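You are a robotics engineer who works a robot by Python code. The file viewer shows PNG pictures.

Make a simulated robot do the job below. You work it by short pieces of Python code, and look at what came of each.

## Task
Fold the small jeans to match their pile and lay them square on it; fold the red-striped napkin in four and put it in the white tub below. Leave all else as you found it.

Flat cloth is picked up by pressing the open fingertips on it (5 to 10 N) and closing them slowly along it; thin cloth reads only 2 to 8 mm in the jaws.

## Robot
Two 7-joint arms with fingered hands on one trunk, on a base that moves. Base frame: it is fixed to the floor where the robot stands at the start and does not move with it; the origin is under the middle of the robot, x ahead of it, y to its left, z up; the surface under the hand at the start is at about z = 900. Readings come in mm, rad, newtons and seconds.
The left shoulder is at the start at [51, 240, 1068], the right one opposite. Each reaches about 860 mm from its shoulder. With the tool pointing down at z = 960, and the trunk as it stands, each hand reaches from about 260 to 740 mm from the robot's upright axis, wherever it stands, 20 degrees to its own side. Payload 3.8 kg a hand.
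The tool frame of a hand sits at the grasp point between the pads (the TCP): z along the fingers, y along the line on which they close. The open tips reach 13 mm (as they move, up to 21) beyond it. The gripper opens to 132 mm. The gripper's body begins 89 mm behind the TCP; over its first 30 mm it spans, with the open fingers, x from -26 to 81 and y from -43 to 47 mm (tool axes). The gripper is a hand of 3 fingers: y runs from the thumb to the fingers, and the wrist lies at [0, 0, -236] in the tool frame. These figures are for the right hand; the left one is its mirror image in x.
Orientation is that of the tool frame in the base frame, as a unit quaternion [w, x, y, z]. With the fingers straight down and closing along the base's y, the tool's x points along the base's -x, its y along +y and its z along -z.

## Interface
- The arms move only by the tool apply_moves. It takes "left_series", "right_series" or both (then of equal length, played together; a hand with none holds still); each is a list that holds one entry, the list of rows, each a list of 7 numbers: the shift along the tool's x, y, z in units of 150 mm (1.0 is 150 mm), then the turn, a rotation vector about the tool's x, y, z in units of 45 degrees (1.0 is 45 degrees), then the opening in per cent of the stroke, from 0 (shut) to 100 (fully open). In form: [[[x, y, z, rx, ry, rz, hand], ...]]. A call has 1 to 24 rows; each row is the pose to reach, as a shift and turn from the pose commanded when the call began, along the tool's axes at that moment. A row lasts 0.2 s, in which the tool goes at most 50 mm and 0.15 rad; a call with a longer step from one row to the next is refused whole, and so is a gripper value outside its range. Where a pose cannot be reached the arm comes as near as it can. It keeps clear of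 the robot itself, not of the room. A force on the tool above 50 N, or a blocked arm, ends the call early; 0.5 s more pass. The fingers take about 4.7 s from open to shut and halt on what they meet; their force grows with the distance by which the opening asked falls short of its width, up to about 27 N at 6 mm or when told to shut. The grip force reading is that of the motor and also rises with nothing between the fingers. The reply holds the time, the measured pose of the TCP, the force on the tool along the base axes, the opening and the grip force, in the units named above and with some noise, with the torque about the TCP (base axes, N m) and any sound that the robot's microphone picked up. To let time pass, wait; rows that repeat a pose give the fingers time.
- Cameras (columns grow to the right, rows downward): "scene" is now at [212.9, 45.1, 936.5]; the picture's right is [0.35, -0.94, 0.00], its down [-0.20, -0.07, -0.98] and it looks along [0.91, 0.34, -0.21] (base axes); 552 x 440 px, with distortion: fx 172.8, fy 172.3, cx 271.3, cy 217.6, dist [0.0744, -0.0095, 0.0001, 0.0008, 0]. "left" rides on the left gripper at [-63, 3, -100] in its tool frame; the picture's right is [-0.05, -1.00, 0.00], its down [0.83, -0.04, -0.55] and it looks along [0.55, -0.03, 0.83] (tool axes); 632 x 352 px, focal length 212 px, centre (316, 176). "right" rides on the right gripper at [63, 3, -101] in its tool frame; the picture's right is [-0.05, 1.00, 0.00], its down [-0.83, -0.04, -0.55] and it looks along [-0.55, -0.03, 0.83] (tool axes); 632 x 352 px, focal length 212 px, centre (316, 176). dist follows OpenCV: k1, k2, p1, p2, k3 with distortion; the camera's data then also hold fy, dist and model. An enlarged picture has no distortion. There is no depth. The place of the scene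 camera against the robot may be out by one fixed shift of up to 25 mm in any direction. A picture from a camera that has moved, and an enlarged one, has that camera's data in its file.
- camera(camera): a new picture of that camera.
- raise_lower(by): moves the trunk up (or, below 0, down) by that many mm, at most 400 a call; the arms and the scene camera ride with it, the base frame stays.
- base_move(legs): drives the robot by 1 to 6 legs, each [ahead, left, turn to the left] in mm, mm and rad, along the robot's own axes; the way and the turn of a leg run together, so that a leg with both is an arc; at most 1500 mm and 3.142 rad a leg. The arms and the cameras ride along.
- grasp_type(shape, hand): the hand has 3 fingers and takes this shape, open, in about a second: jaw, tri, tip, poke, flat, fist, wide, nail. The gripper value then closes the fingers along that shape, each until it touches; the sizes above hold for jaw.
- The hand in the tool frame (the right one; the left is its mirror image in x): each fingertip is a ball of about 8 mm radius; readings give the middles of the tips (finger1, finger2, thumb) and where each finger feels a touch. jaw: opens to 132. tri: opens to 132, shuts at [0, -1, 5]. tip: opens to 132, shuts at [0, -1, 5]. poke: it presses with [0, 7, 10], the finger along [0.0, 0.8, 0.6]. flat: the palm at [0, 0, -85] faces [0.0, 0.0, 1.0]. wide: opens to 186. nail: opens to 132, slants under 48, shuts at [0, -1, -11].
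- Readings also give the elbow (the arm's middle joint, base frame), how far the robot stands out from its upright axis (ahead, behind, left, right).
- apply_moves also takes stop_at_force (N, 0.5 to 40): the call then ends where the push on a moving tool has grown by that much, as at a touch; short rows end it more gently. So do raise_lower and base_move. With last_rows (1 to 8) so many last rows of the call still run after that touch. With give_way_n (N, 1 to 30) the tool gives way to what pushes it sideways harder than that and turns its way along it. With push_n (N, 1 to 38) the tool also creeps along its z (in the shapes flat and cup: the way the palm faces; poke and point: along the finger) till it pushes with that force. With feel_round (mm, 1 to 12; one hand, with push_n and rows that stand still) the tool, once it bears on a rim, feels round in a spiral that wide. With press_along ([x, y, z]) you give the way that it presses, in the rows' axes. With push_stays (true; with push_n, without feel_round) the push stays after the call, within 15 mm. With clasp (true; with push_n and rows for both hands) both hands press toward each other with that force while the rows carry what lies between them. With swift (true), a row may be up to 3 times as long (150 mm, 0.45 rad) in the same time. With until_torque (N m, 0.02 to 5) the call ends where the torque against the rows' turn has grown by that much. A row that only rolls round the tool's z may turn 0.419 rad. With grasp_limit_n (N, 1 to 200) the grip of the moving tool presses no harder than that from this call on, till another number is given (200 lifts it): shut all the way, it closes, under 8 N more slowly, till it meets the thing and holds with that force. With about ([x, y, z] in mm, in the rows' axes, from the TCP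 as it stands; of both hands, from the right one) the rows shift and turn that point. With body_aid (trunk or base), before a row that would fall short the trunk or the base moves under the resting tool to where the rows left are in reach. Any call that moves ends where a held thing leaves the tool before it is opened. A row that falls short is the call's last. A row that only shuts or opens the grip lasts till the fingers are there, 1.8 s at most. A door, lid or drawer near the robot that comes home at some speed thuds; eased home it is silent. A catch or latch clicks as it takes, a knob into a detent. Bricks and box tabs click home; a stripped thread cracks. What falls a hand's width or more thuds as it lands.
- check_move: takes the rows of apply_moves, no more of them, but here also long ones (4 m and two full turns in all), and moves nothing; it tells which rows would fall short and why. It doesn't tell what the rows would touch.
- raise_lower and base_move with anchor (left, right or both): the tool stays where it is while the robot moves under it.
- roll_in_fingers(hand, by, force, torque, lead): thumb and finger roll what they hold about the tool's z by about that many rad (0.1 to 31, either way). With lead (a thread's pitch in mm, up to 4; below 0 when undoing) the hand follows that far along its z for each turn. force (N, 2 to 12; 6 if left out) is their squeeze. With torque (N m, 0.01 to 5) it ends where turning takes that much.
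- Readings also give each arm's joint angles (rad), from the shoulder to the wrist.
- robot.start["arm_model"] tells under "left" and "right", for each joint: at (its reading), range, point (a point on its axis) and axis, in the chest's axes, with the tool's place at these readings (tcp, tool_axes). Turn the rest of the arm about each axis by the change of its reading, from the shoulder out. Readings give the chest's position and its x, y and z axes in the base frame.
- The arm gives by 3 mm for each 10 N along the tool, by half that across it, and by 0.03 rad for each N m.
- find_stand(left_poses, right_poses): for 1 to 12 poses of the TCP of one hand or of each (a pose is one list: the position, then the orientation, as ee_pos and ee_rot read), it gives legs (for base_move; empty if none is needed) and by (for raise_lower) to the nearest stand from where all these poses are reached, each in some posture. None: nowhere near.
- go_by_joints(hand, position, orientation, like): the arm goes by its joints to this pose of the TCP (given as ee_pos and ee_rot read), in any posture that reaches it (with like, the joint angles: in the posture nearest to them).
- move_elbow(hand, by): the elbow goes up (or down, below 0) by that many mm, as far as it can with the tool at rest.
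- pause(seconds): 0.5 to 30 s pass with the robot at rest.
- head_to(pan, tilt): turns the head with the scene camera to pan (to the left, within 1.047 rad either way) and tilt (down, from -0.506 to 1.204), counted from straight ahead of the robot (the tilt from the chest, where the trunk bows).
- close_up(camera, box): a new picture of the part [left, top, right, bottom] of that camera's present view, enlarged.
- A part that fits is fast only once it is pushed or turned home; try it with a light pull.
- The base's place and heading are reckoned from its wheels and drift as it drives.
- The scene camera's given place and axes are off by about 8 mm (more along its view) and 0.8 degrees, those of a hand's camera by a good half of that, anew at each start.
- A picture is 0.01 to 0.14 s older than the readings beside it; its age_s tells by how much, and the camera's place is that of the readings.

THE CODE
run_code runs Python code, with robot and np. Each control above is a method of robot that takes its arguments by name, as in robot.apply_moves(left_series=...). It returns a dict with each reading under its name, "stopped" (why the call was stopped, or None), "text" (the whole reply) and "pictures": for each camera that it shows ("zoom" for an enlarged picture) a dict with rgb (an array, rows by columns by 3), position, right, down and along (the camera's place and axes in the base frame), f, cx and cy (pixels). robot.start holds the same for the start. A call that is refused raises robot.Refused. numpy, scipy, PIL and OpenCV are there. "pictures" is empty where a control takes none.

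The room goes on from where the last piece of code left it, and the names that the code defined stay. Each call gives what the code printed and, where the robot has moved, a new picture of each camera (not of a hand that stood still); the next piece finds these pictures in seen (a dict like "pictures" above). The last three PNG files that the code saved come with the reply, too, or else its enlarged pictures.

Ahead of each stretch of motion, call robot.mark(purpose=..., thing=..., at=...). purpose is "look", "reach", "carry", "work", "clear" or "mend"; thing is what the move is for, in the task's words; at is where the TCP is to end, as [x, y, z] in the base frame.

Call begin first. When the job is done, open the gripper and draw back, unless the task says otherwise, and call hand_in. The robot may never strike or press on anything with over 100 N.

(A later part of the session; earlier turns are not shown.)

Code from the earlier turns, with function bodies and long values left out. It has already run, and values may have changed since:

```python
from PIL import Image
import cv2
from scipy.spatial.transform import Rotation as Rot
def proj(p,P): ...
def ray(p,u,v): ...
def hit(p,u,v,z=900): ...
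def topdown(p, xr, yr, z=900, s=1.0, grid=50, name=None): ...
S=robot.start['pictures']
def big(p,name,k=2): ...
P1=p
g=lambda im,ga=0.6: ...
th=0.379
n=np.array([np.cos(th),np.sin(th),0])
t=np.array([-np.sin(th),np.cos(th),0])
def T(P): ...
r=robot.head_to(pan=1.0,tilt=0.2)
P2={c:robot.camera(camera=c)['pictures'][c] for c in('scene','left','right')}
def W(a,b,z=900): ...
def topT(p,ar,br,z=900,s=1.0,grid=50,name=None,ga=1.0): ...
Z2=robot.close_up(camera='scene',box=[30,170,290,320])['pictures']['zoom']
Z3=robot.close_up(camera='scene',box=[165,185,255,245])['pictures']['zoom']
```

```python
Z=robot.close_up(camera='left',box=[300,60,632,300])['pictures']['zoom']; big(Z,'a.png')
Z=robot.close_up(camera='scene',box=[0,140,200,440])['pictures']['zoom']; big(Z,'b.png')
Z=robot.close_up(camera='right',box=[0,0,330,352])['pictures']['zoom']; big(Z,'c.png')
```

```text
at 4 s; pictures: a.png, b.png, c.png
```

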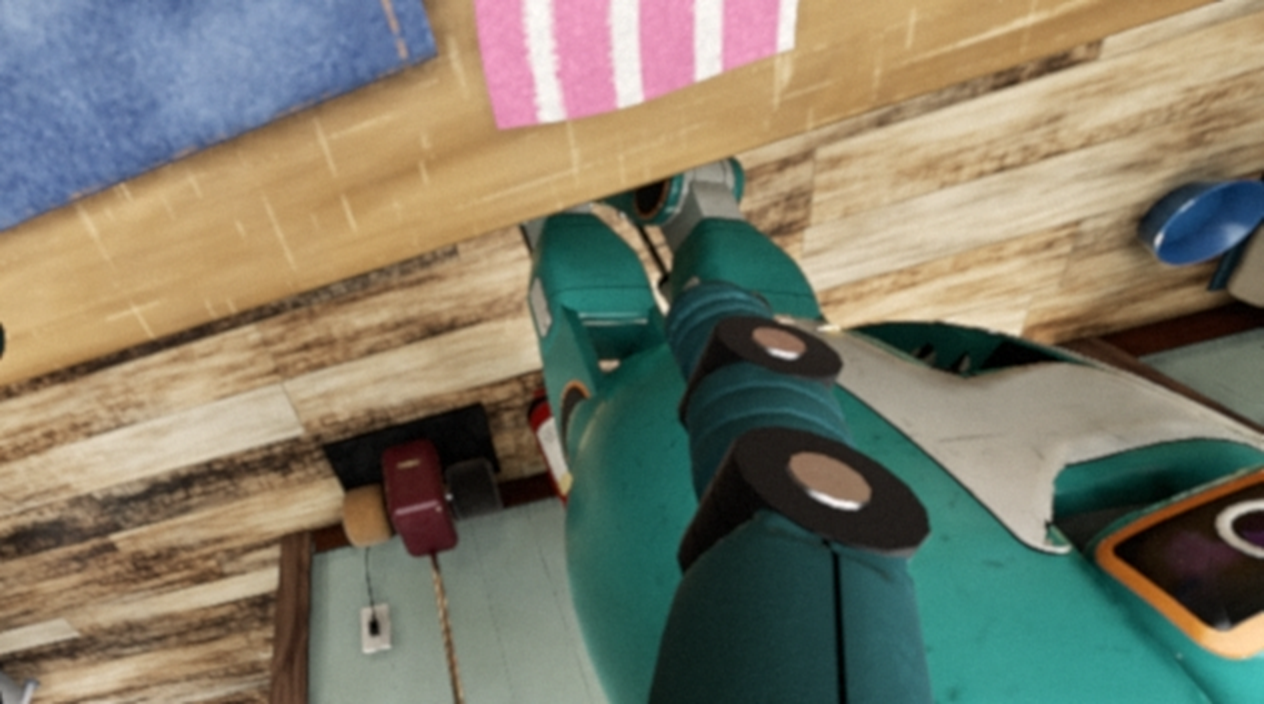

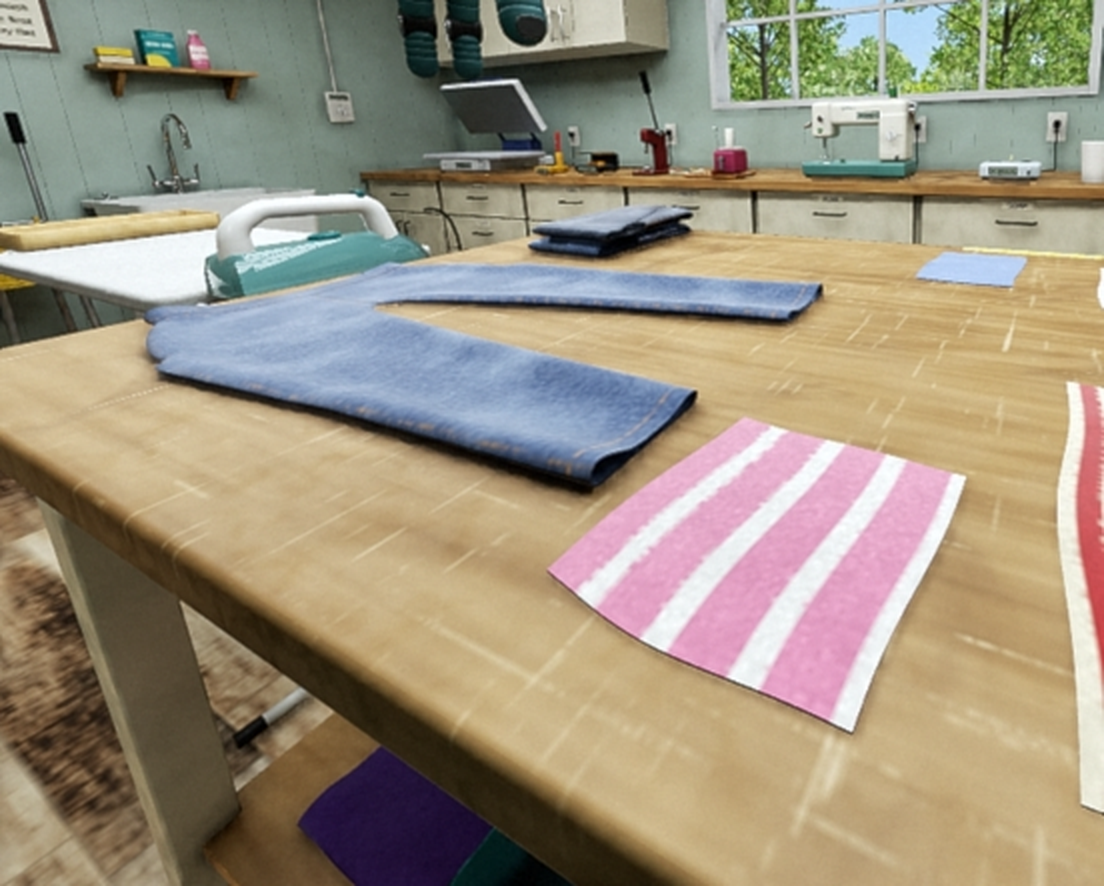

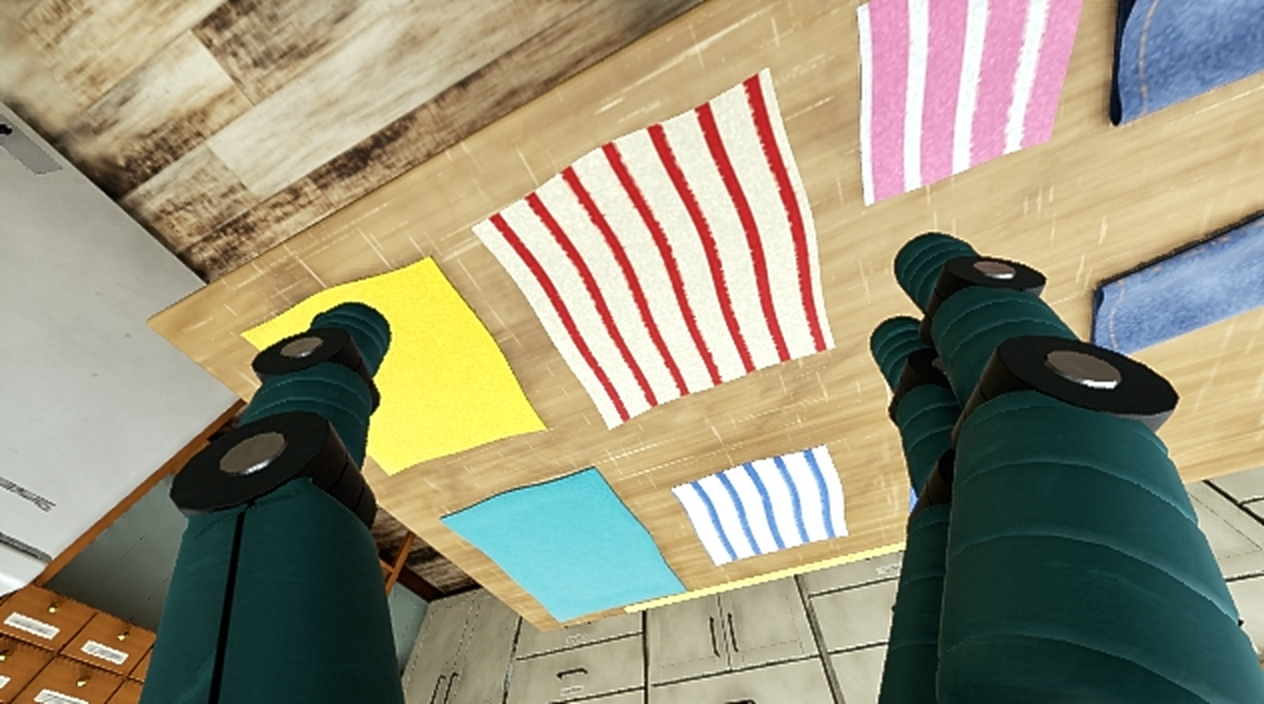

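```python
Z=robot.close_up(camera='left',box=[370,95,470,175])['pictures']['zoom']; big(Z,'a.png')
pl=P2['left']
for uv in [(439,123),(455,118),(383,135),(415,128)]:
    print(uv,[np.round(hit(pl,*uv,z)[:2]) for z in (0,100,300,500)])
pl=S['left']
for uv in [(478,155),(490,175),(388,178)]:
    print(uv,[np.round(hit(pl,*uv,z)[:2]) for z in (0,100,300,500)])
def Rq(q): return Rot.from_quat([q[1],q[2],q[3],q[0]]).as_matrix()
def qR(R):
    q=Rot.from_matrix(R).as_quat(); return [float(q[3]),float(q[0]),float(q[1]),float(q[2])]
AM=robot.start['arm_model']
def FK(h,q):
    m=AM[h]; R=np.eye(3); p=np.zeros(3); pts=[]; axs=[]
    for i in range(7):
        a=np.array(m['axis'][i]); a=a/np.linalg.norm(a); c=np.array(m['point'][i])
        pts.append(R@c+p); axs.append(R@a)
        Ri=Rot.from_rotvec(a*(q[i]-m['at'][i])).as_matrix()
        p=R@(c-Ri@c)+p; R=R@Ri
    return R@np.array(m['tcp'])+p, R@np.array(m['tool_axes']).T, np.array(pts), np.array(axs)
def chest(r): return np.array(r['chest position']), np.array(r['chest axes']).T
for h in('left','right'):
    p,R,pts,ax=FK(h,r[h+'_joint angles']); c,C=chest(r)
    print(h,c+C@p,r[h+'_ee_pos'],np.round(C@R,2),np.round(c+pts@C.T),r[h+'_elbow'])
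```

```text
(439, 123) [array([ -67., -378.]), array([ -34., -315.]), array([  30., -189.]), array([ 95., -64.])]
(455, 118) [array([ -32., -462.]), array([  -3., -393.]), array([  57., -254.]), array([ 116., -115.])]
(383, 135) [array([-158.,  -55.]), array([-118.,  -18.]), array([-39.,  56.]), array([ 41., 129.])]
(415, 128) [array([-104., -241.]), array([ -69., -189.]), array([  2., -86.]), array([73., 17.])]
(478, 155) [array([-210., -606.]), array([-162., -517.]), array([ -65., -337.]), array([  32., -158.])]
(490, 175) [array([-347., -751.]), array([-286., -649.]), array([-165., -443.]), array([ -43., -238.])]
(388, 178) [array([-400., -106.]), array([-334.,  -61.]), array([-204.,   30.]), array([-73., 120.])]
left [ 272.87323196  397.1854975  1140.33680428] [272.8, 397.4, 1140.1] [[-1.    0.01  0.01]
 [ 0.01  1.   -0.01]
 [-0.01 -0.01 -1.  ]] [[   2.  174. 1180.]
 [  -2.  243. 1181.]
 [   0.  336. 1206.]
 [  32.  550. 1279.]
 [ 117.  518. 1319.]
 [ 271.  399. 1377.]
 [ 271.  399. 1322.]] [31.9, 550.1, 1277.9]
right [ 373.9539286     1.37305241 1196.57005189] [374.2, 1.3, 1197.0] [[-1.  0.  0.]
 [ 0.  1. -0.]
 [-0. -0. -1.]] [[ 2.000e+00 -1.740e+02  1.180e+03]
 [ 2.500e+01 -2.350e+02  1.204e+03]
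 [ 1.150e+02 -2.530e+02  1.233e+03]
 [ 3.280e+02 -2.680e+02  1.311e+03]
 [ 3.620e+02 -1.850e+02  1.356e+03]
 [ 3.740e+02  1.000e+00  1.433e+03]
 [ 3.740e+02  1.000e+00  1.378e+03]] [328.1, -268.0, 1311.1]
at 4 s; pictures: a.png
```

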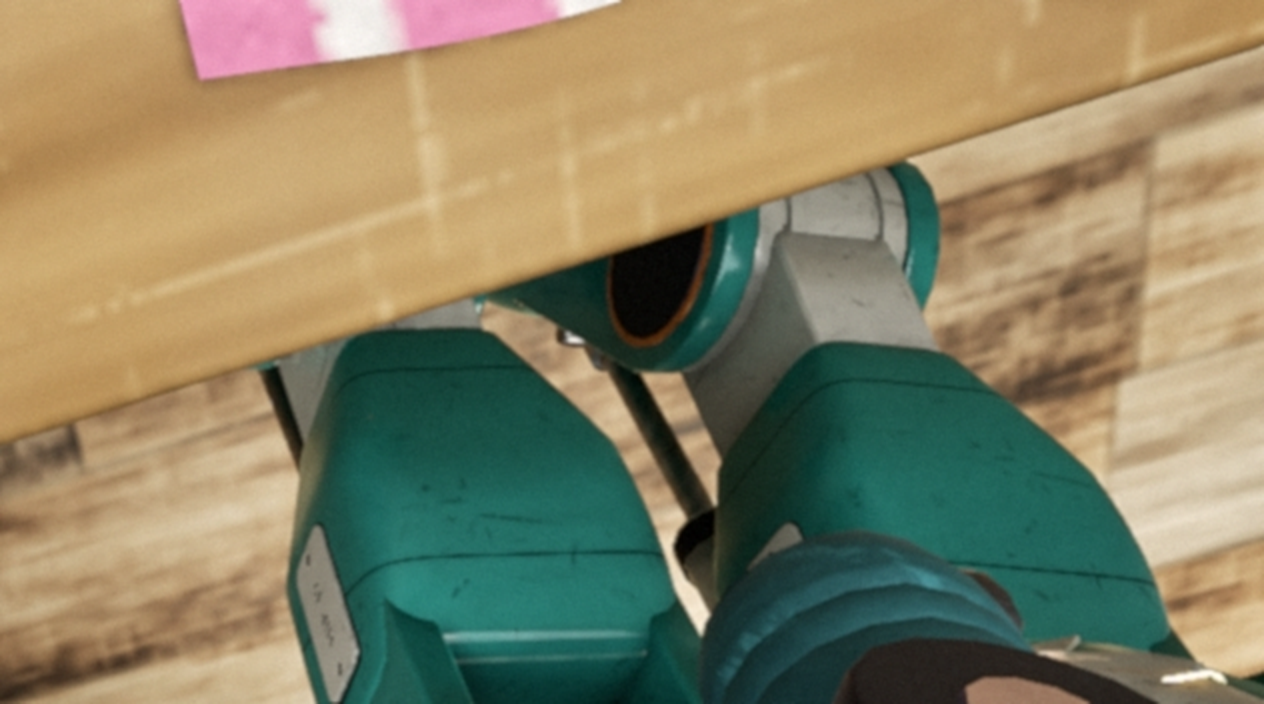

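```python
def leg_to(cur,goal):
    x,y,h=cur; X,Y,H=goal; d=np.array([X-x,Y-y]); dh=(H-h+np.pi)%(2*np.pi)-np.pi
    d=np.array([[np.cos(h),np.sin(h)],[-np.sin(h),np.cos(h)]])@d
    if abs(dh)>1e-4:
        V=np.array([[np.sin(dh),-(1-np.cos(dh))],[1-np.cos(dh),np.sin(dh)]])/dh; d=np.linalg.solve(V,d)
    return [float(d[0]),float(d[1]),float(dh)]
def brief(r):
    global last; last=r
    s=f"t={r['time']} stopped={r['stopped']} base={r['robot x, y, heading']} T{T(list(r['robot x, y, heading'][:2])+[0])[:2]} trunk={r.get('trunk travel left (down, up)')} out={r.get('stands out')}"
    for h in('left','right'):
        P=np.array(r[h+'_ee_pos'])
        s+=f"\n {h}: T{np.round([P@n,P@t,P[2]],1)} F{r[h+'_ft_force']} w={r[h+'_grip_width']} gf={r[h+'_finger_force']} q={r[h+'_joint angles']}"
    known=('time','left_','right_','trunk travel','robot x','stands out','chest ','head pan')
    ex=[l for l in r['text'].split('\n') if not l.startswith(known)]
    print(s+('\n '+' | '.join(ex) if ex else ''))
def cams(*cs): return {c:robot.camera(camera=c)['pictures'][c] for c in (cs or ('scene','left','right'))}
G=W(40,560,0)
lg=leg_to(r['robot x, y, heading'],(G[0],G[1],th)); print(lg)
robot.mark(purpose="reach",thing="small jeans",at=list(map(float,W(313,957,1140))))
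r=robot.base_move(legs=[lg]); brief(r)
r=robot.head_to(pan=0.0,tilt=0.3); brief(r)
P3=cams()
big(P3['scene'],'a.png')
```

```text
[-66.75573546823819, 560.6819687247984, 0.3820000000000001]
t=9.6 stopped=None base=[-163.2, 521.7, 0.381] T[ 41. 545.] trunk=[-481.0, 1.0] out=[420.0, 280.0, 630.0, 340.0]
 left: T[ 312.6  944.8 1140.1] F[-0.2, 0.0, 0.1] w=131.8 gf=0.1 q=[-0.209, 1.831, 0.838, 2.063, -1.084, 1.85, -0.92]
 right: T[ 415.4  549.4 1197.4] F[0.0, 0.5, 0.0] w=131.8 gf=0.0 q=[1.934, 0.606, -0.935, 1.576, 1.899, -1.962, -0.059]
t=11.2 stopped=None base=[-163.0, 521.5, 0.381] T[ 42. 545.] trunk=[-481.0, 1.0] out=[420.0, 280.0, 620.0, 340.0]
 left: T[ 313.1  943.2 1140.3] F[0.0, 0.0, 0.2] w=131.8 gf=0.2 q=[-0.209, 1.831, 0.838, 2.063, -1.084, 1.85, -0.92]
 right: T[ 415.9  547.8 1197.5] F[0.2, 0.3, -0.1] w=131.8 gf=0.1 q=[1.934, 0.606, -0.934, 1.576, 1.899, -1.962, -0.059]
at 11 s; pictures: scene, right, left, a.png
```

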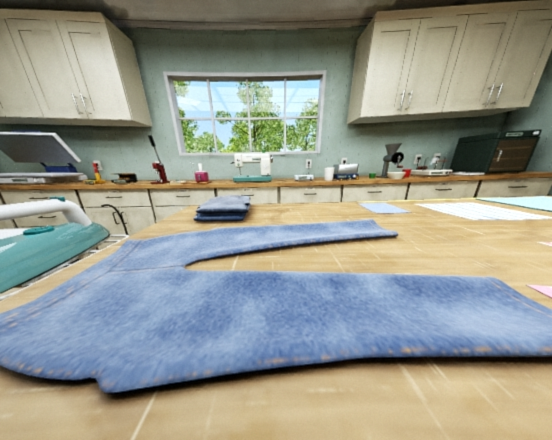

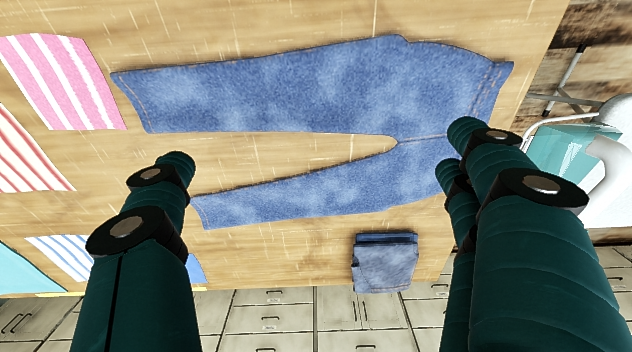

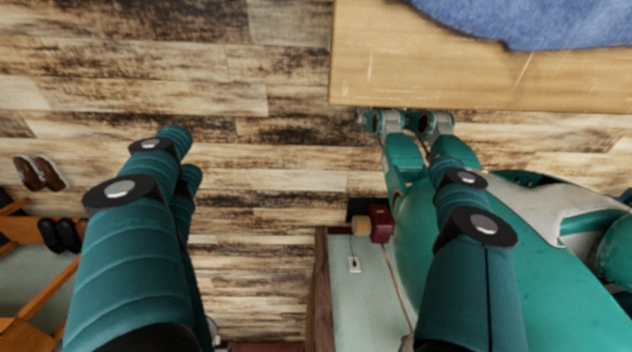

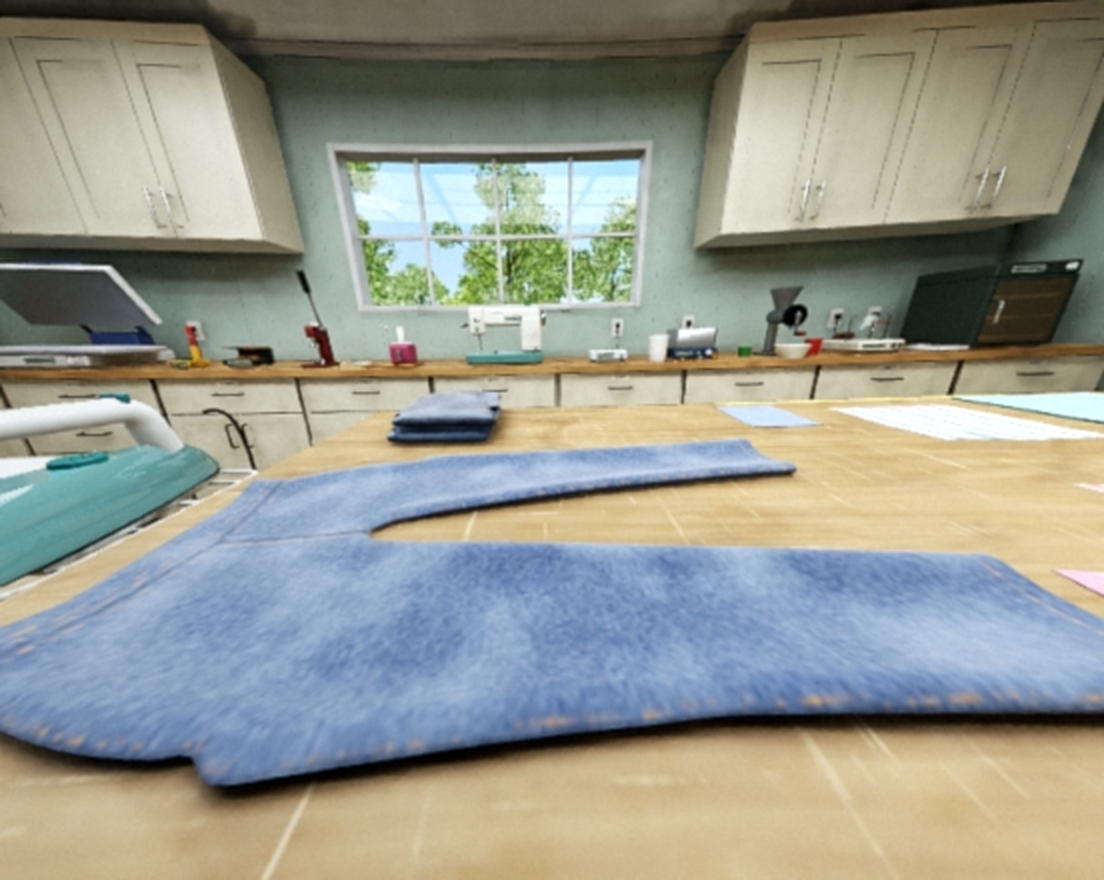

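```python
def zoom(c,box): return robot.close_up(camera=c,box=box)['pictures']['zoom']
ZA=zoom('right',[330,220,450,305]); im=Image.fromarray(g(ZA['rgb'],0.8)).rotate(180); im.resize((im.width*2,im.height*2),Image.LANCZOS).save('a.png')
ZB=zoom('scene',[180,180,270,240]); Image.fromarray(g(ZB['rgb'],0.7)).resize((1104,886),Image.LANCZOS).save('b.png')
ZC=zoom('right',[90,10,540,300])
_=topT(ZC,(280,1130),(130,980),z=908,s=1.3,grid=50,name='c.png')
```

```text
at 11 s; pictures: a.png, b.png, c.png
```

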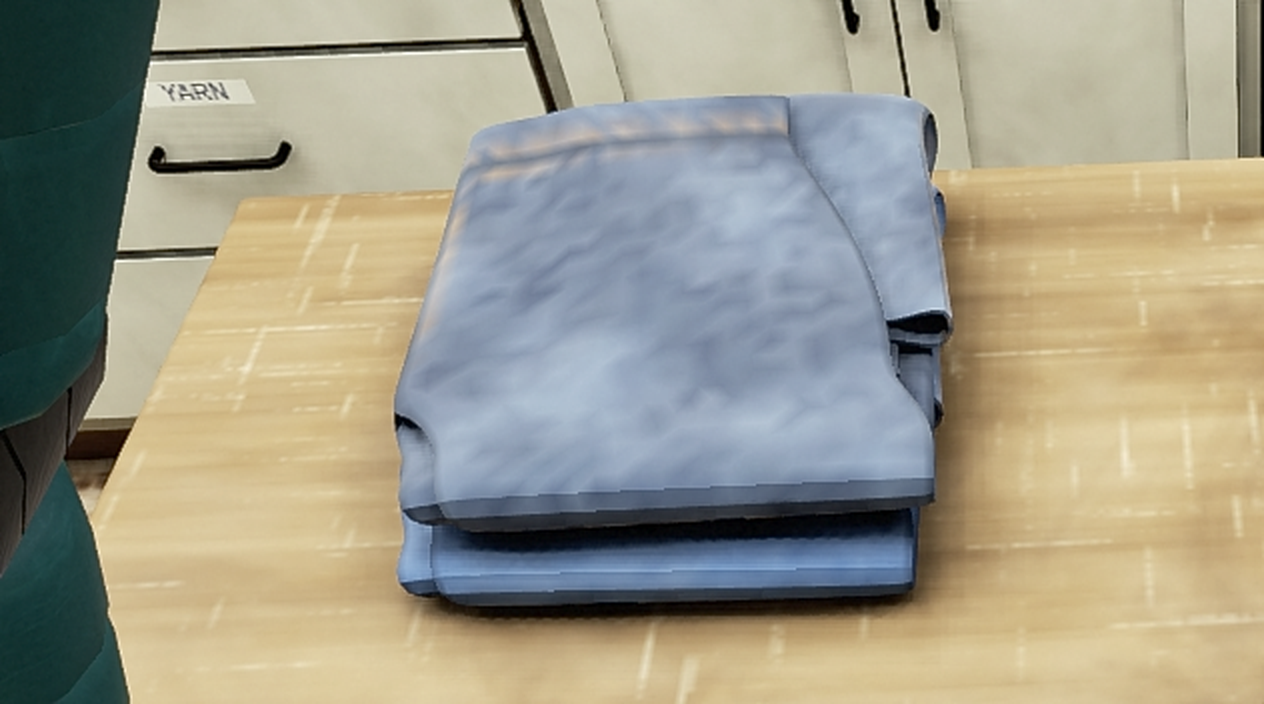

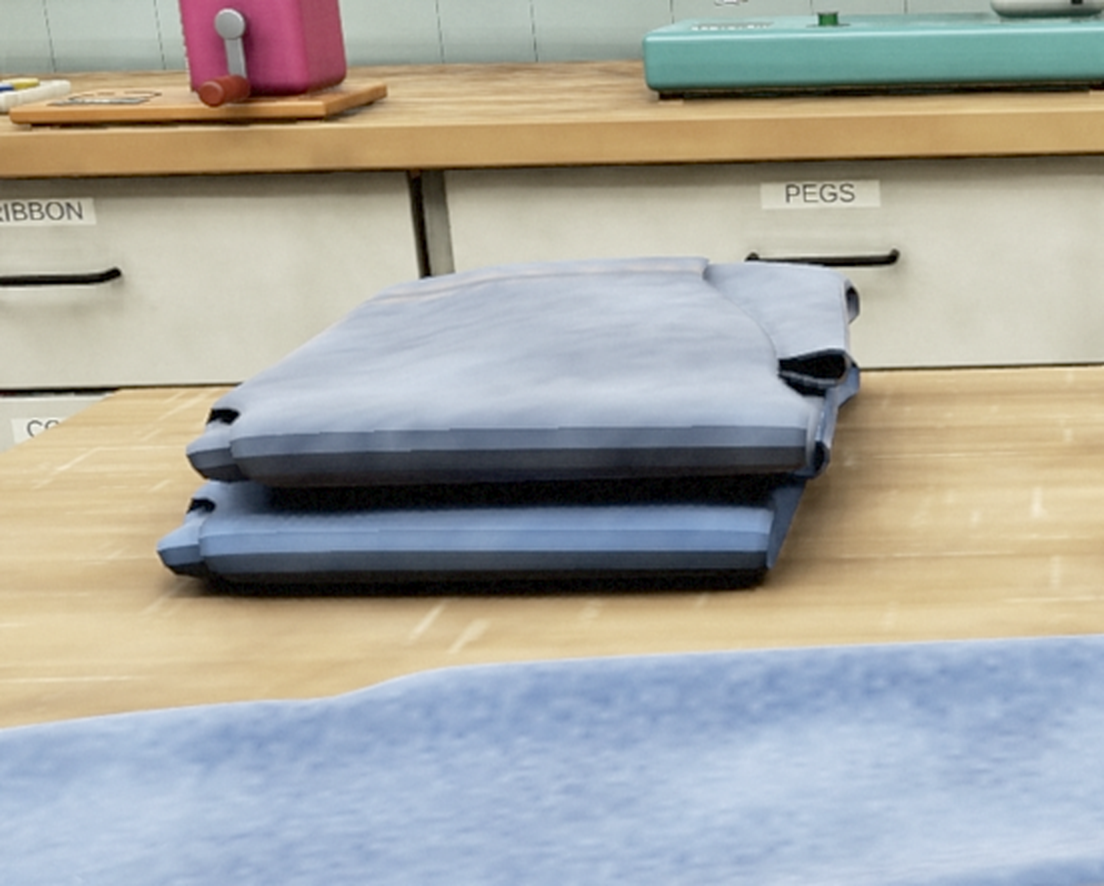

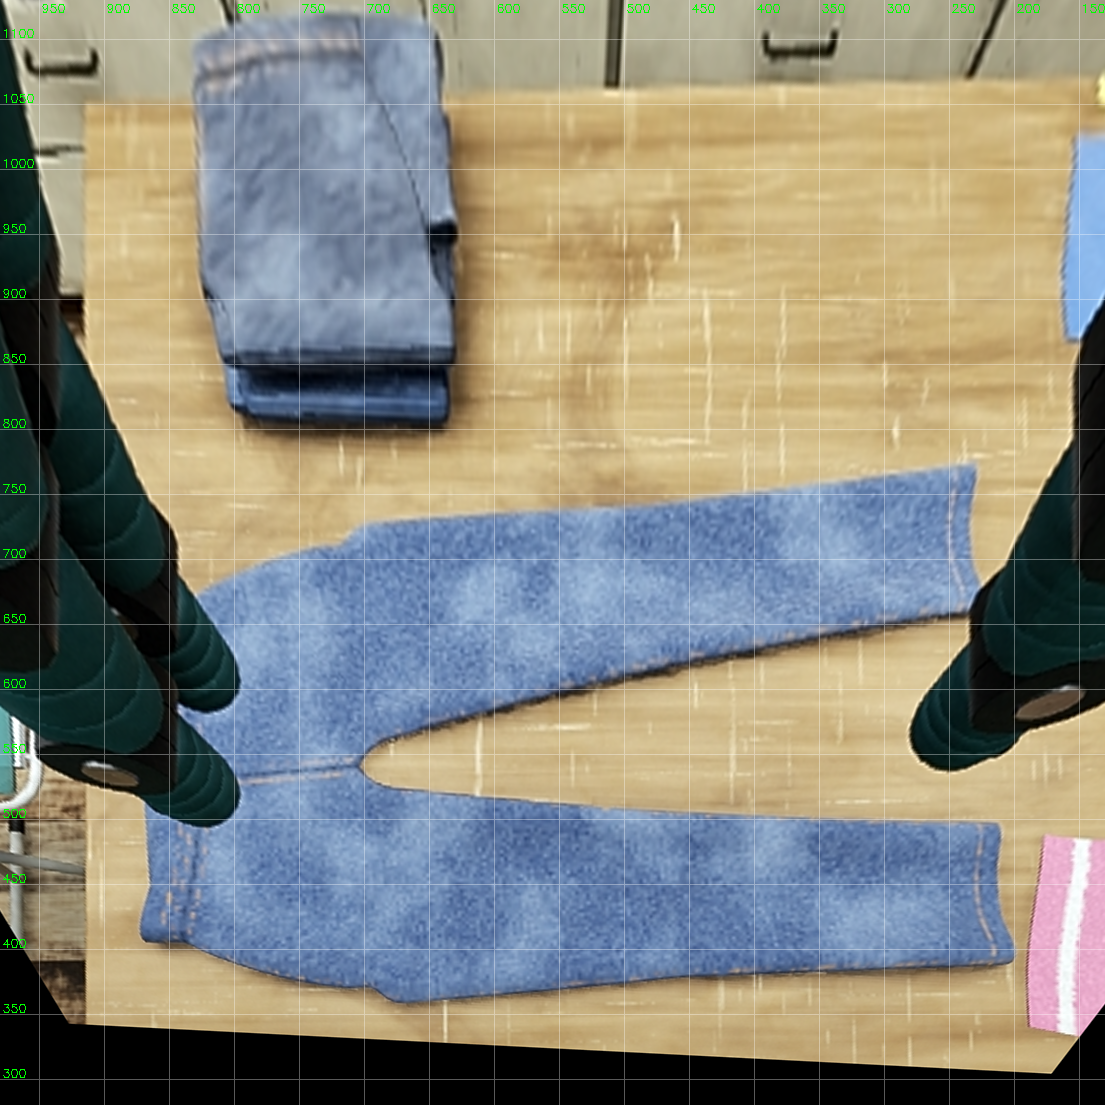

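```python
def tri(obs):
    A=np.zeros((3,3));b=np.zeros(3)
    for p,u,v in obs:
        d=ray(p,u,v);M=np.eye(3)-np.outer(d,d);A+=M;b+=M@p['position']
    X=np.linalg.solve(A,b); return X,[round(float(np.linalg.norm(np.cross(X-p['position'],ray(p,u,v)))),1) for p,u,v in obs]
za=lambda u,v:(ZA,(1264-u)/2,(704-v)/2); zb=lambda u,v:(ZB,u/2,v/2)
for nm,a,b in [('waist corner',(788,98),(708,259)),('cuff',(950,318),(850,358)),('crotch',(397,418),(212,412)),('near right top',(933,480),(806,428)),('near right low',(914,565),(772,528)),('near left low',(400,580),(158,547)),('far right',(925,112),(850,283)),('table corner',(243,200),(118,390))]:
    X,e=tri([za(*a),zb(*b)]); print(nm,T(X),e,[T(hit(*za(*a),z))[:2] for z in (900,915,945,960)])
Zv=np.array([0,0,1.])
def ori(y,z=(0,0,-1)):
    z=np.array(z,float); z/=np.linalg.norm(z); y=np.array(y,float); y=y-z*(y@z); y/=np.linalg.norm(y)
    return np.stack([np.cross(y,z),y,z],1)
def pose(h,r=None):
    r=r or last; return np.array(r[h+'_ee_pos']),Rq(r[h+'_ee_rot'])
def mkrows(h,seq,base=None):
    p0,R0=base or pose(h); rows=[]
    for p,R,o in seq:
        rows.append([float(x) for x in list(R0.T@(p-p0)/150)+list(Rot.from_matrix(R0.T@R).as_rotvec()/(np.pi/4))+[np.clip(o,0,100)]])
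    return rows
from scipy.interpolate import PchipInterpolator
from scipy.spatial.transform import Slerp
def path(keys,N,ease=0.5,times=None):
    # keys: [(p,R,o)...] with the start first
    P=np.array([k[0] for k in keys]); Rs=Rot.from_matrix([k[1] for k in keys]); O=np.array([k[2] for k in keys],float)
    if times is None:
        d=[max(np.linalg.norm(P[i+1]-P[i])/50,(Rs[i].inv()*Rs[i+1]).magnitude()/0.15,1e-3) for i in range(len(P)-1)]
        times=np.r_[0,np.cumsum(d)]
    times=np.array(times,float)/times[-1]
    u=np.arange(1,N+1)/N; u=(1-ease)*u+ease*(3*u*u-2*u**3); u=np.clip(u,0,1)
    PP=PchipInterpolator(times,P)(u); RR=Slerp(times,Rs)(u).as_matrix(); OO=np.interp(u,times,O)
    return list(zip(PP,RR,OO))
def cur(h,o=None):
    p,R=pose(h); return (p,R,op[h] if o is None else o)
op={'left':100,'right':100}
def args(L,Rr):
    a={}
    if L is not None: a['left_series']=[mkrows('left',L)]
    if Rr is not None: a['right_series']=[mkrows('right',Rr)]
    return a
def chk(L=None,R=None):
    r=robot.check_move(**args(L,R)); print(r['text'])
def go(L=None,R=None,**kw):
    r=robot.apply_moves(**args(L,R),**kw)
    if L is not None: op['left']=L[-1][2]
    if R is not None: op['right']=R[-1][2]
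    brief(r); return r
ax_ang=np.radians(4.6)
e_=np.cos(ax_ang)*n+np.sin(ax_ang)*t   # across the jeans, away from the robot
l_=np.cos(ax_ang)*t-np.sin(ax_ang)*n   # along, toward the waist
RL=ori(-(n*np.cos(np.radians(14))+t*np.sin(np.radians(14)))); RR=ori(-e_)
L=path([cur('left'),(W(560,780,1090),RL,30)],18); R_=path([cur('right'),(W(600,265,1090),RR,30)],18)
chk(L,R_)
```

```text
waist corner [1046.  694.  946.] [2.6, 2.6] [array([1137.,  709.]), array([1107.,  703.]), array([1048.,  692.]), array([1019.,  686.])]
cuff [910. 627. 939.] [2.3, 2.3] [array([971., 632.]), array([948., 629.]), array([902., 623.]), array([878., 620.])]
crotch [876. 808. 931.] [0.7, 0.7] [array([920., 830.]), array([898., 820.]), array([856., 799.]), array([834., 788.])]
near right top [822. 628. 940.] [1.9, 1.9] [array([875., 634.]), array([855., 631.]), array([816., 625.]), array([796., 622.])]
near right low [811. 636. 916.] [1.4, 1.4] [array([830., 638.]), array([812., 635.]), array([777., 629.]), array([759., 625.])]
near left low [823. 805. 907.] [1.2, 1.2] [array([831., 810.]), array([813., 801.]), array([777., 781.]), array([759., 771.])]
far right [1052.  643.  936.] [3.0, 3.0] [array([1122.,  649.]), array([1093.,  646.]), array([1035.,  638.]), array([1006.,  635.])]
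table corner [1090.  936.  887.] [0.0, 0.0] [array([1067.,  924.]), array([1040.,  910.]), array([986., 882.]), array([960., 868.])]
left hand would fall short: row 14, 15, 16, 17, 18 (row 14: joint 1, 2 at its end (1 is at the shoulder); short by 15.0 mm and 0.087 rad; another posture of the arm reaches the last pose; with body_aid the robot looks for a place from which the rows are in reach)
left fingertips at the last pose, as now bent (base frame): [[164.0, 899.0, 1085.0], [178.0, 879.0, 1085.0], [292.0, 976.0, 1086.0]]
right fingertips at the last pose, as now bent (base frame): [[398.0, 425.0, 1084.0], [388.0, 447.0, 1084.0], [526.0, 502.0, 1085.0]]
at 11 s; pictures: scene
```

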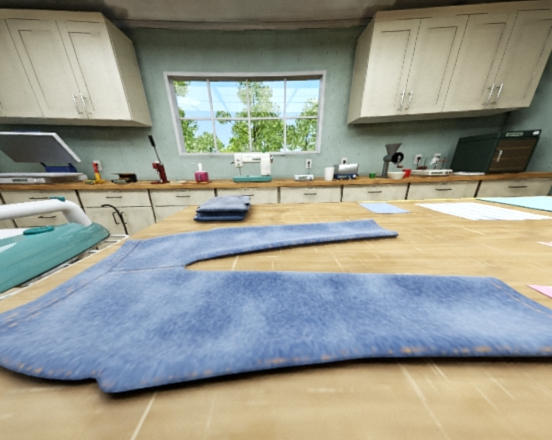

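```python
from scipy.optimize import least_squares
LO=np.array(AM['left']['range'])[:,0]; HI=np.array(AM['left']['range'])[:,1]
def chest_at(a,b,hd=0.0,r=None):
    # chest pose if the base stood at table coords a,b with heading th+hd (same trunk as in r)
    r=r or last; c,C=chest(r); x,y,h=r['robot x, y, heading']
    Rz=Rot.from_rotvec([0,0,th+hd-h]).as_matrix()
    return W(a,b,0)+Rz@(c-np.array([x,y,0])),Rz@C
def IK(h,p,R,q0,ch=None,wl=0.03,w0=0.0):
    c,C=ch or chest(last); pc=C.T@(p-c); Rc=C.T@R; mid=(LO+HI)/2; half=(HI-LO)/2
    def f(q):
        pp,RR_,_,_=FK(h,q)
        return np.r_[(pp-pc)/10,Rot.from_matrix(RR_@Rc.T).as_rotvec()*30,wl*10*((q-mid)/half)**3,w0*(q-q0)]
    s=least_squares(f,np.clip(q0,LO+1e-3,HI-1e-3),bounds=(LO,HI),max_nfev=60)
    pp,RR_,pts,_=FK(h,s.x)
    return s.x,np.linalg.norm(pp-pc),Rot.from_matrix(RR_@Rc.T).magnitude(),c+pts@C.T
def sols(h,p,R,ch=None,N=12,show=True):
    rng=np.random.default_rng(0); out=[]
    for i in range(N):
        q,ep,er,pts=IK(h,p,R,LO+(HI-LO)*rng.uniform(.1,.9,7),ch)
        if ep<3 and er<0.02 and not any(np.abs(q-o[0]).max()<0.3 for o in out): out.append((q,pts))
    if show:
        for q,pts in out: print('  ',np.round(q,2),'margin',round(min((q-LO).min(),(HI-q).min()),2),'elbow',T(pts[3]))
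    return out
def tilt(R,axis,deg): return Rot.from_rotvec(np.array(axis)*np.radians(deg)).as_matrix()@R
ch=chest_at(120,545)
for h,b,Rh,a in(('left',775,RL,690),('right',262,RR,755)):
    print(h,'hover'); sols(h,W(580,b,1090),Rh)
    print(h,'grip'); sols(h,W(a,b,912),Rh,ch)
    print(h,'place'); sols(h,W(385,b,930),tilt(Rh,t,-40),ch)
print(np.round(tilt(RR,t,-40)[:,2]@np.array([n,t,Zv]).T,2))
```

```text
left hover
   [ 1.98  1.01 -1.69  1.31 -1.14  1.52  0.88] margin 0.48 elbow [ 325.  931. 1328.]
   [ 1.89  1.02 -1.53  1.31  1.91 -1.6  -2.23] margin 0.41 elbow [ 329.  937. 1308.]
   [ 2.22 -0.15  2.13  1.3   1.26  1.61 -0.41] margin 0.25 elbow [ 327.  617. 1306.]
left grip
   [ 1.61  0.86 -1.59  1.19 -1.37  1.32  0.87] margin 0.69 elbow [ 438.  920. 1217.]
   [ 1.53  0.86 -1.43  1.19  1.66 -1.4  -2.26] margin 0.61 elbow [ 436.  925. 1197.]
   [ 1.86 -0.21  2.07  1.18  1.52  1.41 -0.37] margin 0.19 elbow [ 432.  631. 1194.]
left place
right hover
   [ 1.96  1.12 -1.69  1.3  -1.16  1.54  0.46] margin 0.47 elbow [ 310.  133. 1323.]
   [ 1.84  1.12 -1.48  1.3   1.87 -1.63 -2.65] margin 0.35 elbow [ 315.  125. 1300.]
   [ 2.17 -0.06  2.08  1.3   1.26  1.61 -0.84] margin 0.35 elbow [ 345.  445. 1305.]
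right grip
   [ 1.58  0.65 -1.53  0.55 -1.33  1.42  0.12] margin 0.52 elbow [ 460.  231. 1187.]
   [ 1.52  0.65 -1.28  0.57  1.58 -1.48 -3.  ] margin 0.0 elbow [ 458.  227. 1173.]
   [ 1.64  0.13  1.78  0.55  1.69  1.52 -0.44] margin 0.49 elbow [ 467.  340. 1167.]
right place
[ 0.64  0.   -0.77]
at 11 s; pictures: none, as the robot has not moved
```

```python
def gj(h,p,R,like):
    r=robot.go_by_joints(hand=h,position=[float(x) for x in p],orientation=qR(R),like=[float(x) for x in like]); brief(r); return r
def mark(pu,th_,p): robot.mark(purpose=pu,thing=th_,at=[float(round(x,1)) for x in p])
mark("reach","small jeans",W(580,790,1100))
r=gj('left',W(580,790,1100),RL,[1.98,1.01,-1.69,1.31,-1.14,1.52,0.88])
mark("reach","small jeans",W(600,262,1100))
r=gj('right',W(600,262,1100),RR,[1.96,1.12,-1.69,1.3,-1.16,1.54,0.46])
P4=cams()
big(P4['left'],'a.png');big(P4['right'],'b.png')
```

```text
t=16.0 stopped=None base=[-163.0, 521.5, 0.381] T[ 42. 545.] trunk=[-481.0, 1.0] out=[620.0, 280.0, 470.0, 340.0]
 left: T[ 580.1  789.2 1099.9] F[-0.1, 0.1, 0.1] w=131.8 gf=0.0 q=[1.988, 1.04, -1.669, 1.292, -1.141, 1.56, 0.85]
 right: T[ 415.7  547.8 1197.5] F[0.0, 0.2, 0.0] w=131.8 gf=0.1 q=[1.939, 0.607, -0.932, 1.578, 1.899, -1.963, -0.056]
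t=21.5 stopped=None base=[-163.0, 521.5, 0.381] T[ 42. 545.] trunk=[-481.0, 1.0] out=[640.0, 280.0, 470.0, 470.0]
 left: T[ 580.1  789.3 1100. ] F[-0.2, 0.1, 0.1] w=131.8 gf=0.0 q=[1.981, 1.035, -1.669, 1.285, -1.141, 1.56, 0.846]
 right: T[ 600.2  261.5 1100.2] F[-0.2, 0.4, 0.1] w=131.8 gf=0.0 q=[1.948, 1.051, -1.665, 1.162, -1.164, 1.588, 0.398]
at 21 s; pictures: scene, right, left, a.png, b.png
```

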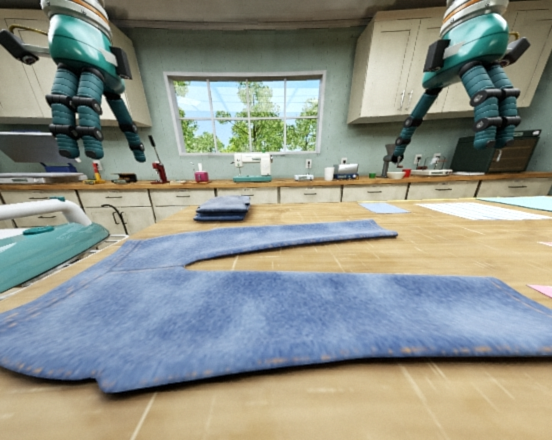

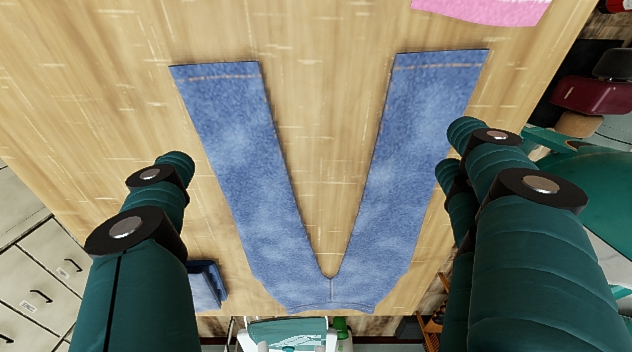

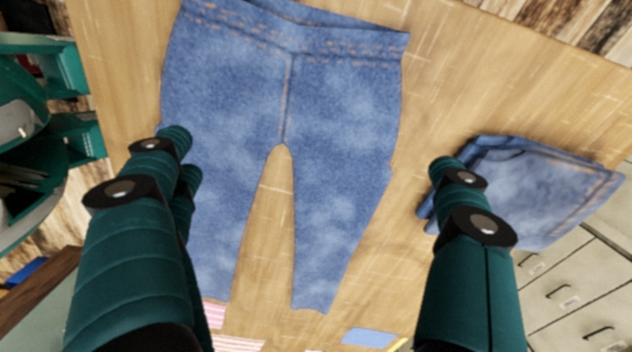

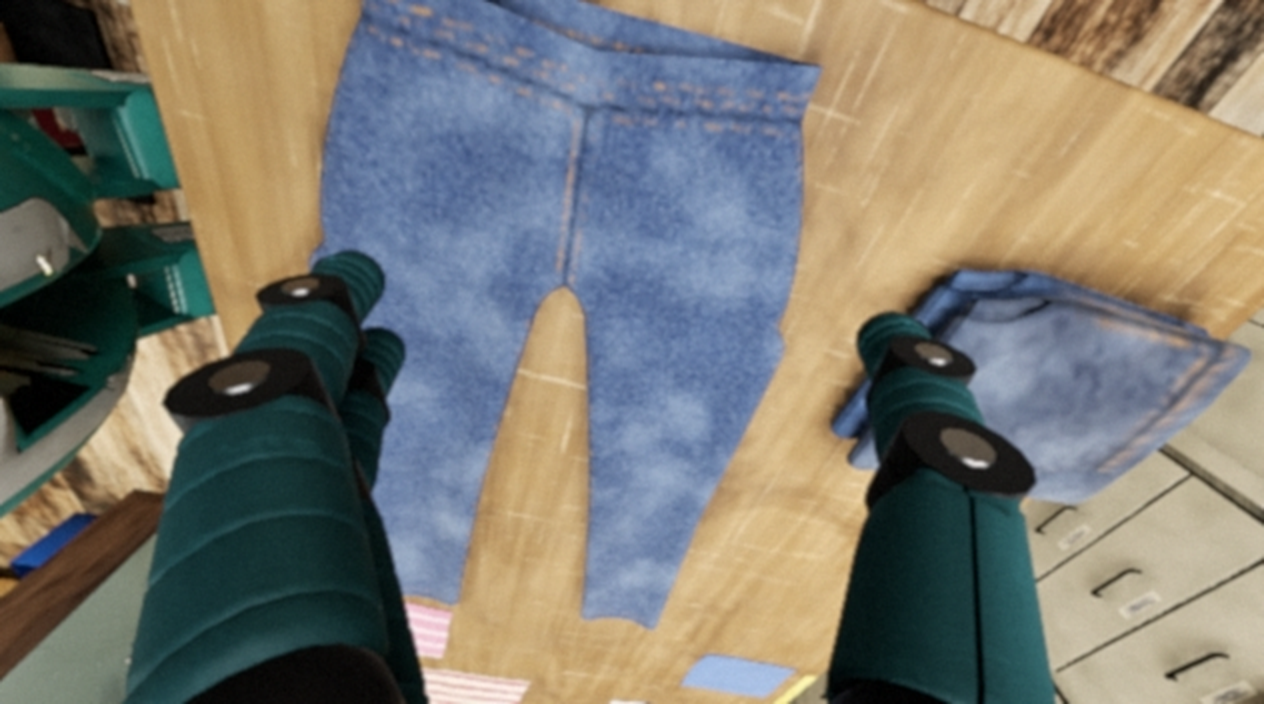

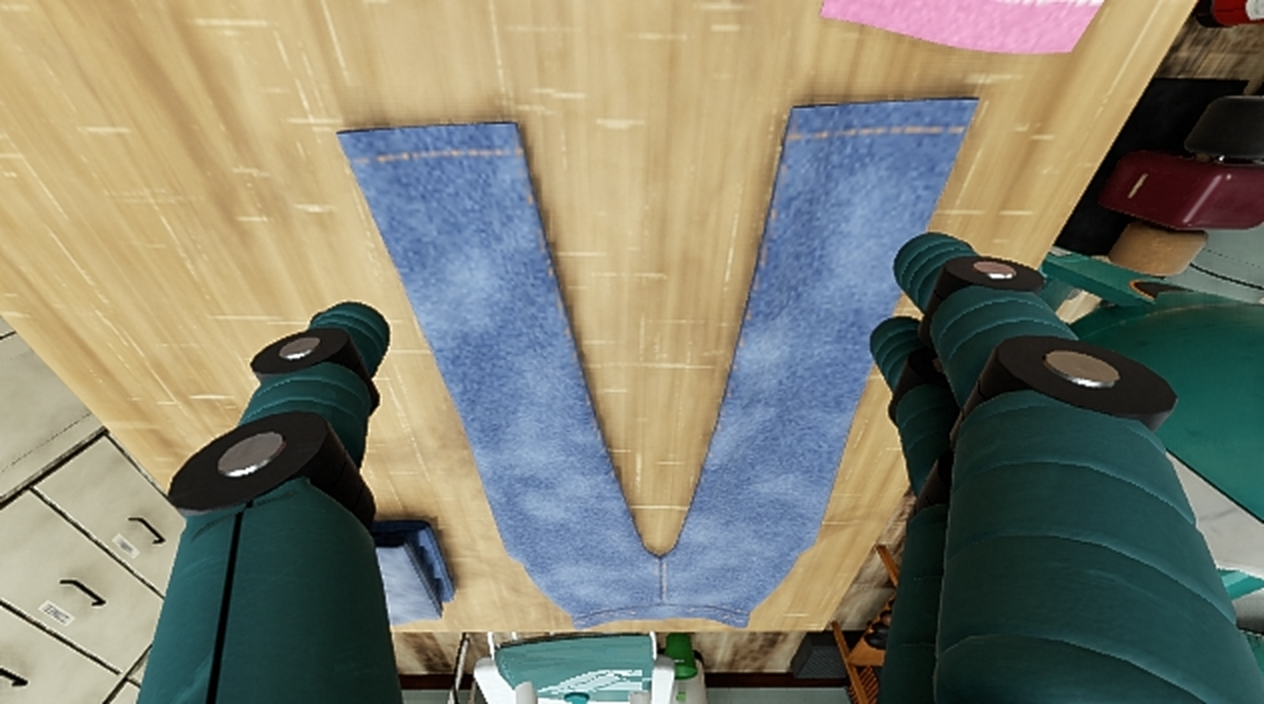

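```python
def hitp(p,u,v,nrm,d0):
    d=ray(p,u,v); return p['position']+d*(d0-p['position']@nrm)/(d@nrm)
pl=P4['left']
for nm,uv,b in [('belly',(100,240),545),('belly2',(85,170),545),('chest',(135,340),545),('chest2',(100,425),545),('thighL',(178,185),600),('thighL',(155,88),700),('thighR',(212,315),390),('thighR',(188,225),490),('thighL top',(112,118),660)]:
    print(nm,T(hitp(pl,uv[0]/2,uv[1]/2,t,b)))
ZL=zoom('left',[130,0,450,330]); ZR=zoom('right',[150,30,510,330])
a=topT(ZL,(320,1080),(560,940),z=906,s=1.5,grid=50); b=topT(ZR,(320,1080),(160,560),z=906,s=1.5,grid=50)
Image.fromarray(np.hstack([a,b])).save('a.png')
_=topT(pl,(760,1100),(580,880),z=948,s=2.5,grid=50,name='b.png')
```

```text
belly [ 73. 545. 771.]
belly2 [-71. 545. 631.]
chest [216. 545. 900.]
chest2 [268. 545. 986.]
thighL [111. 600. 711.]
thighL [126. 700. 723.]
thighR [ 67. 390. 667.]
thighR [ 13. 490. 607.]
thighL top [ 80. 660. 727.]
at 21 s; pictures: a.png, b.png
```

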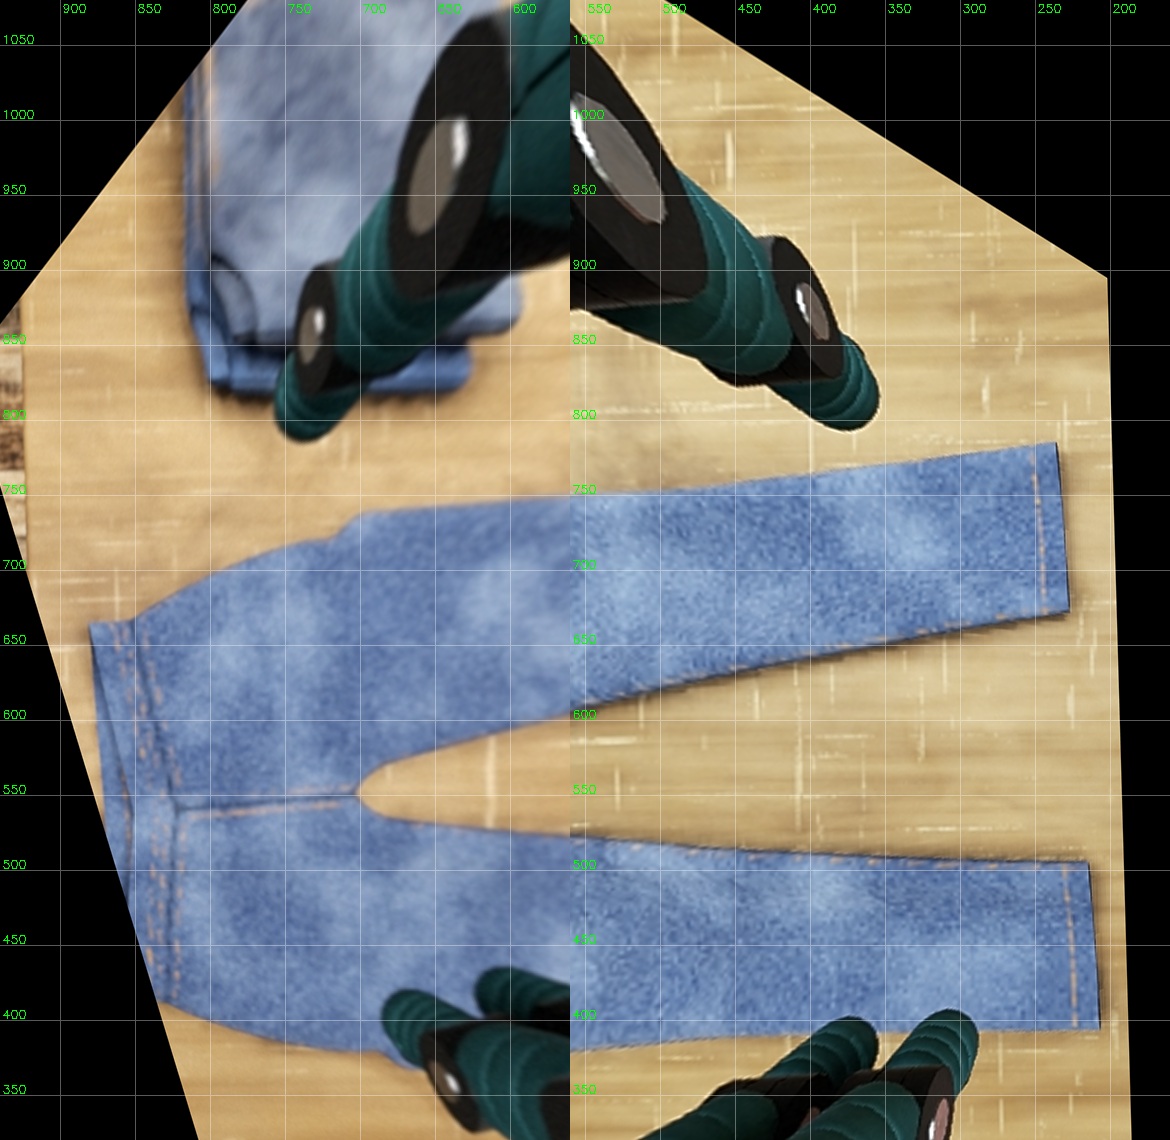

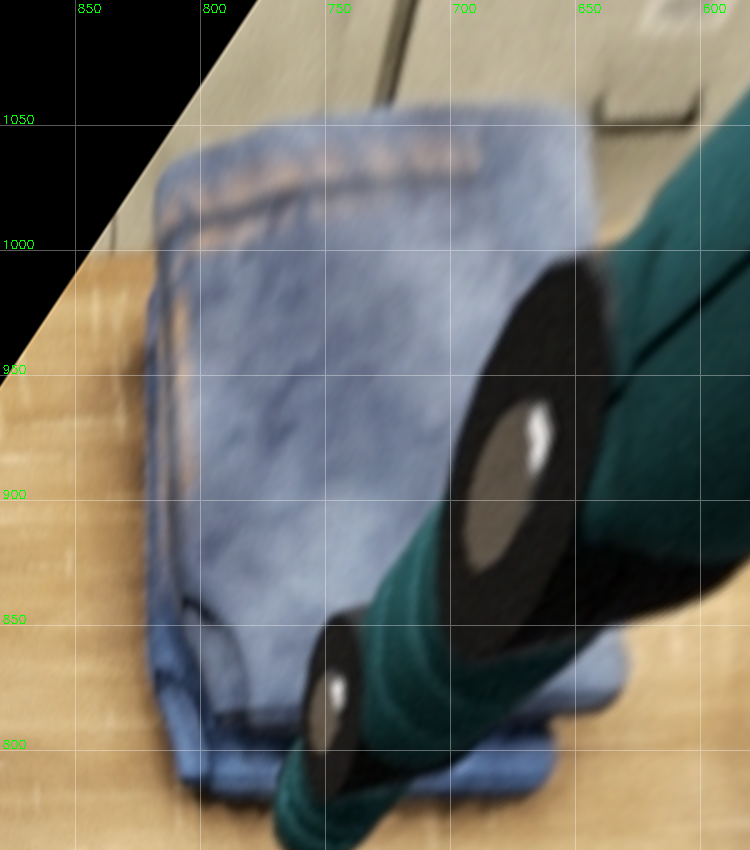

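```python
def overlay(p,k=2,b=545,a0=42,ga=0.7):
    im=cv2.resize(g(p['rgb'],ga),None,fx=k,fy=k,interpolation=cv2.INTER_CUBIC)
    for z in range(700,1200,100):
        for x in range(0,300,50):
            uv=proj(p,W(a0+x,b,z))*k
            if np.all(np.isfinite(uv)) and abs(uv).max()<3000:
                cv2.circle(im,tuple(int(v) for v in uv),3,(255,0,0),-1); cv2.putText(im,f'{x},{z}',tuple(int(v)+4 for v in uv),0,0.4,(255,255,0),1)
    return im
Image.fromarray(overlay(zoom('left',[0,0,200,300]))).save('a.png')
Image.fromarray(overlay(zoom('right',[480,80,632,352]))).save('b.png')
Image.fromarray(overlay(P3['left'])).save('c.png')
```

```text
at 21 s; pictures: a.png, b.png, c.png
```

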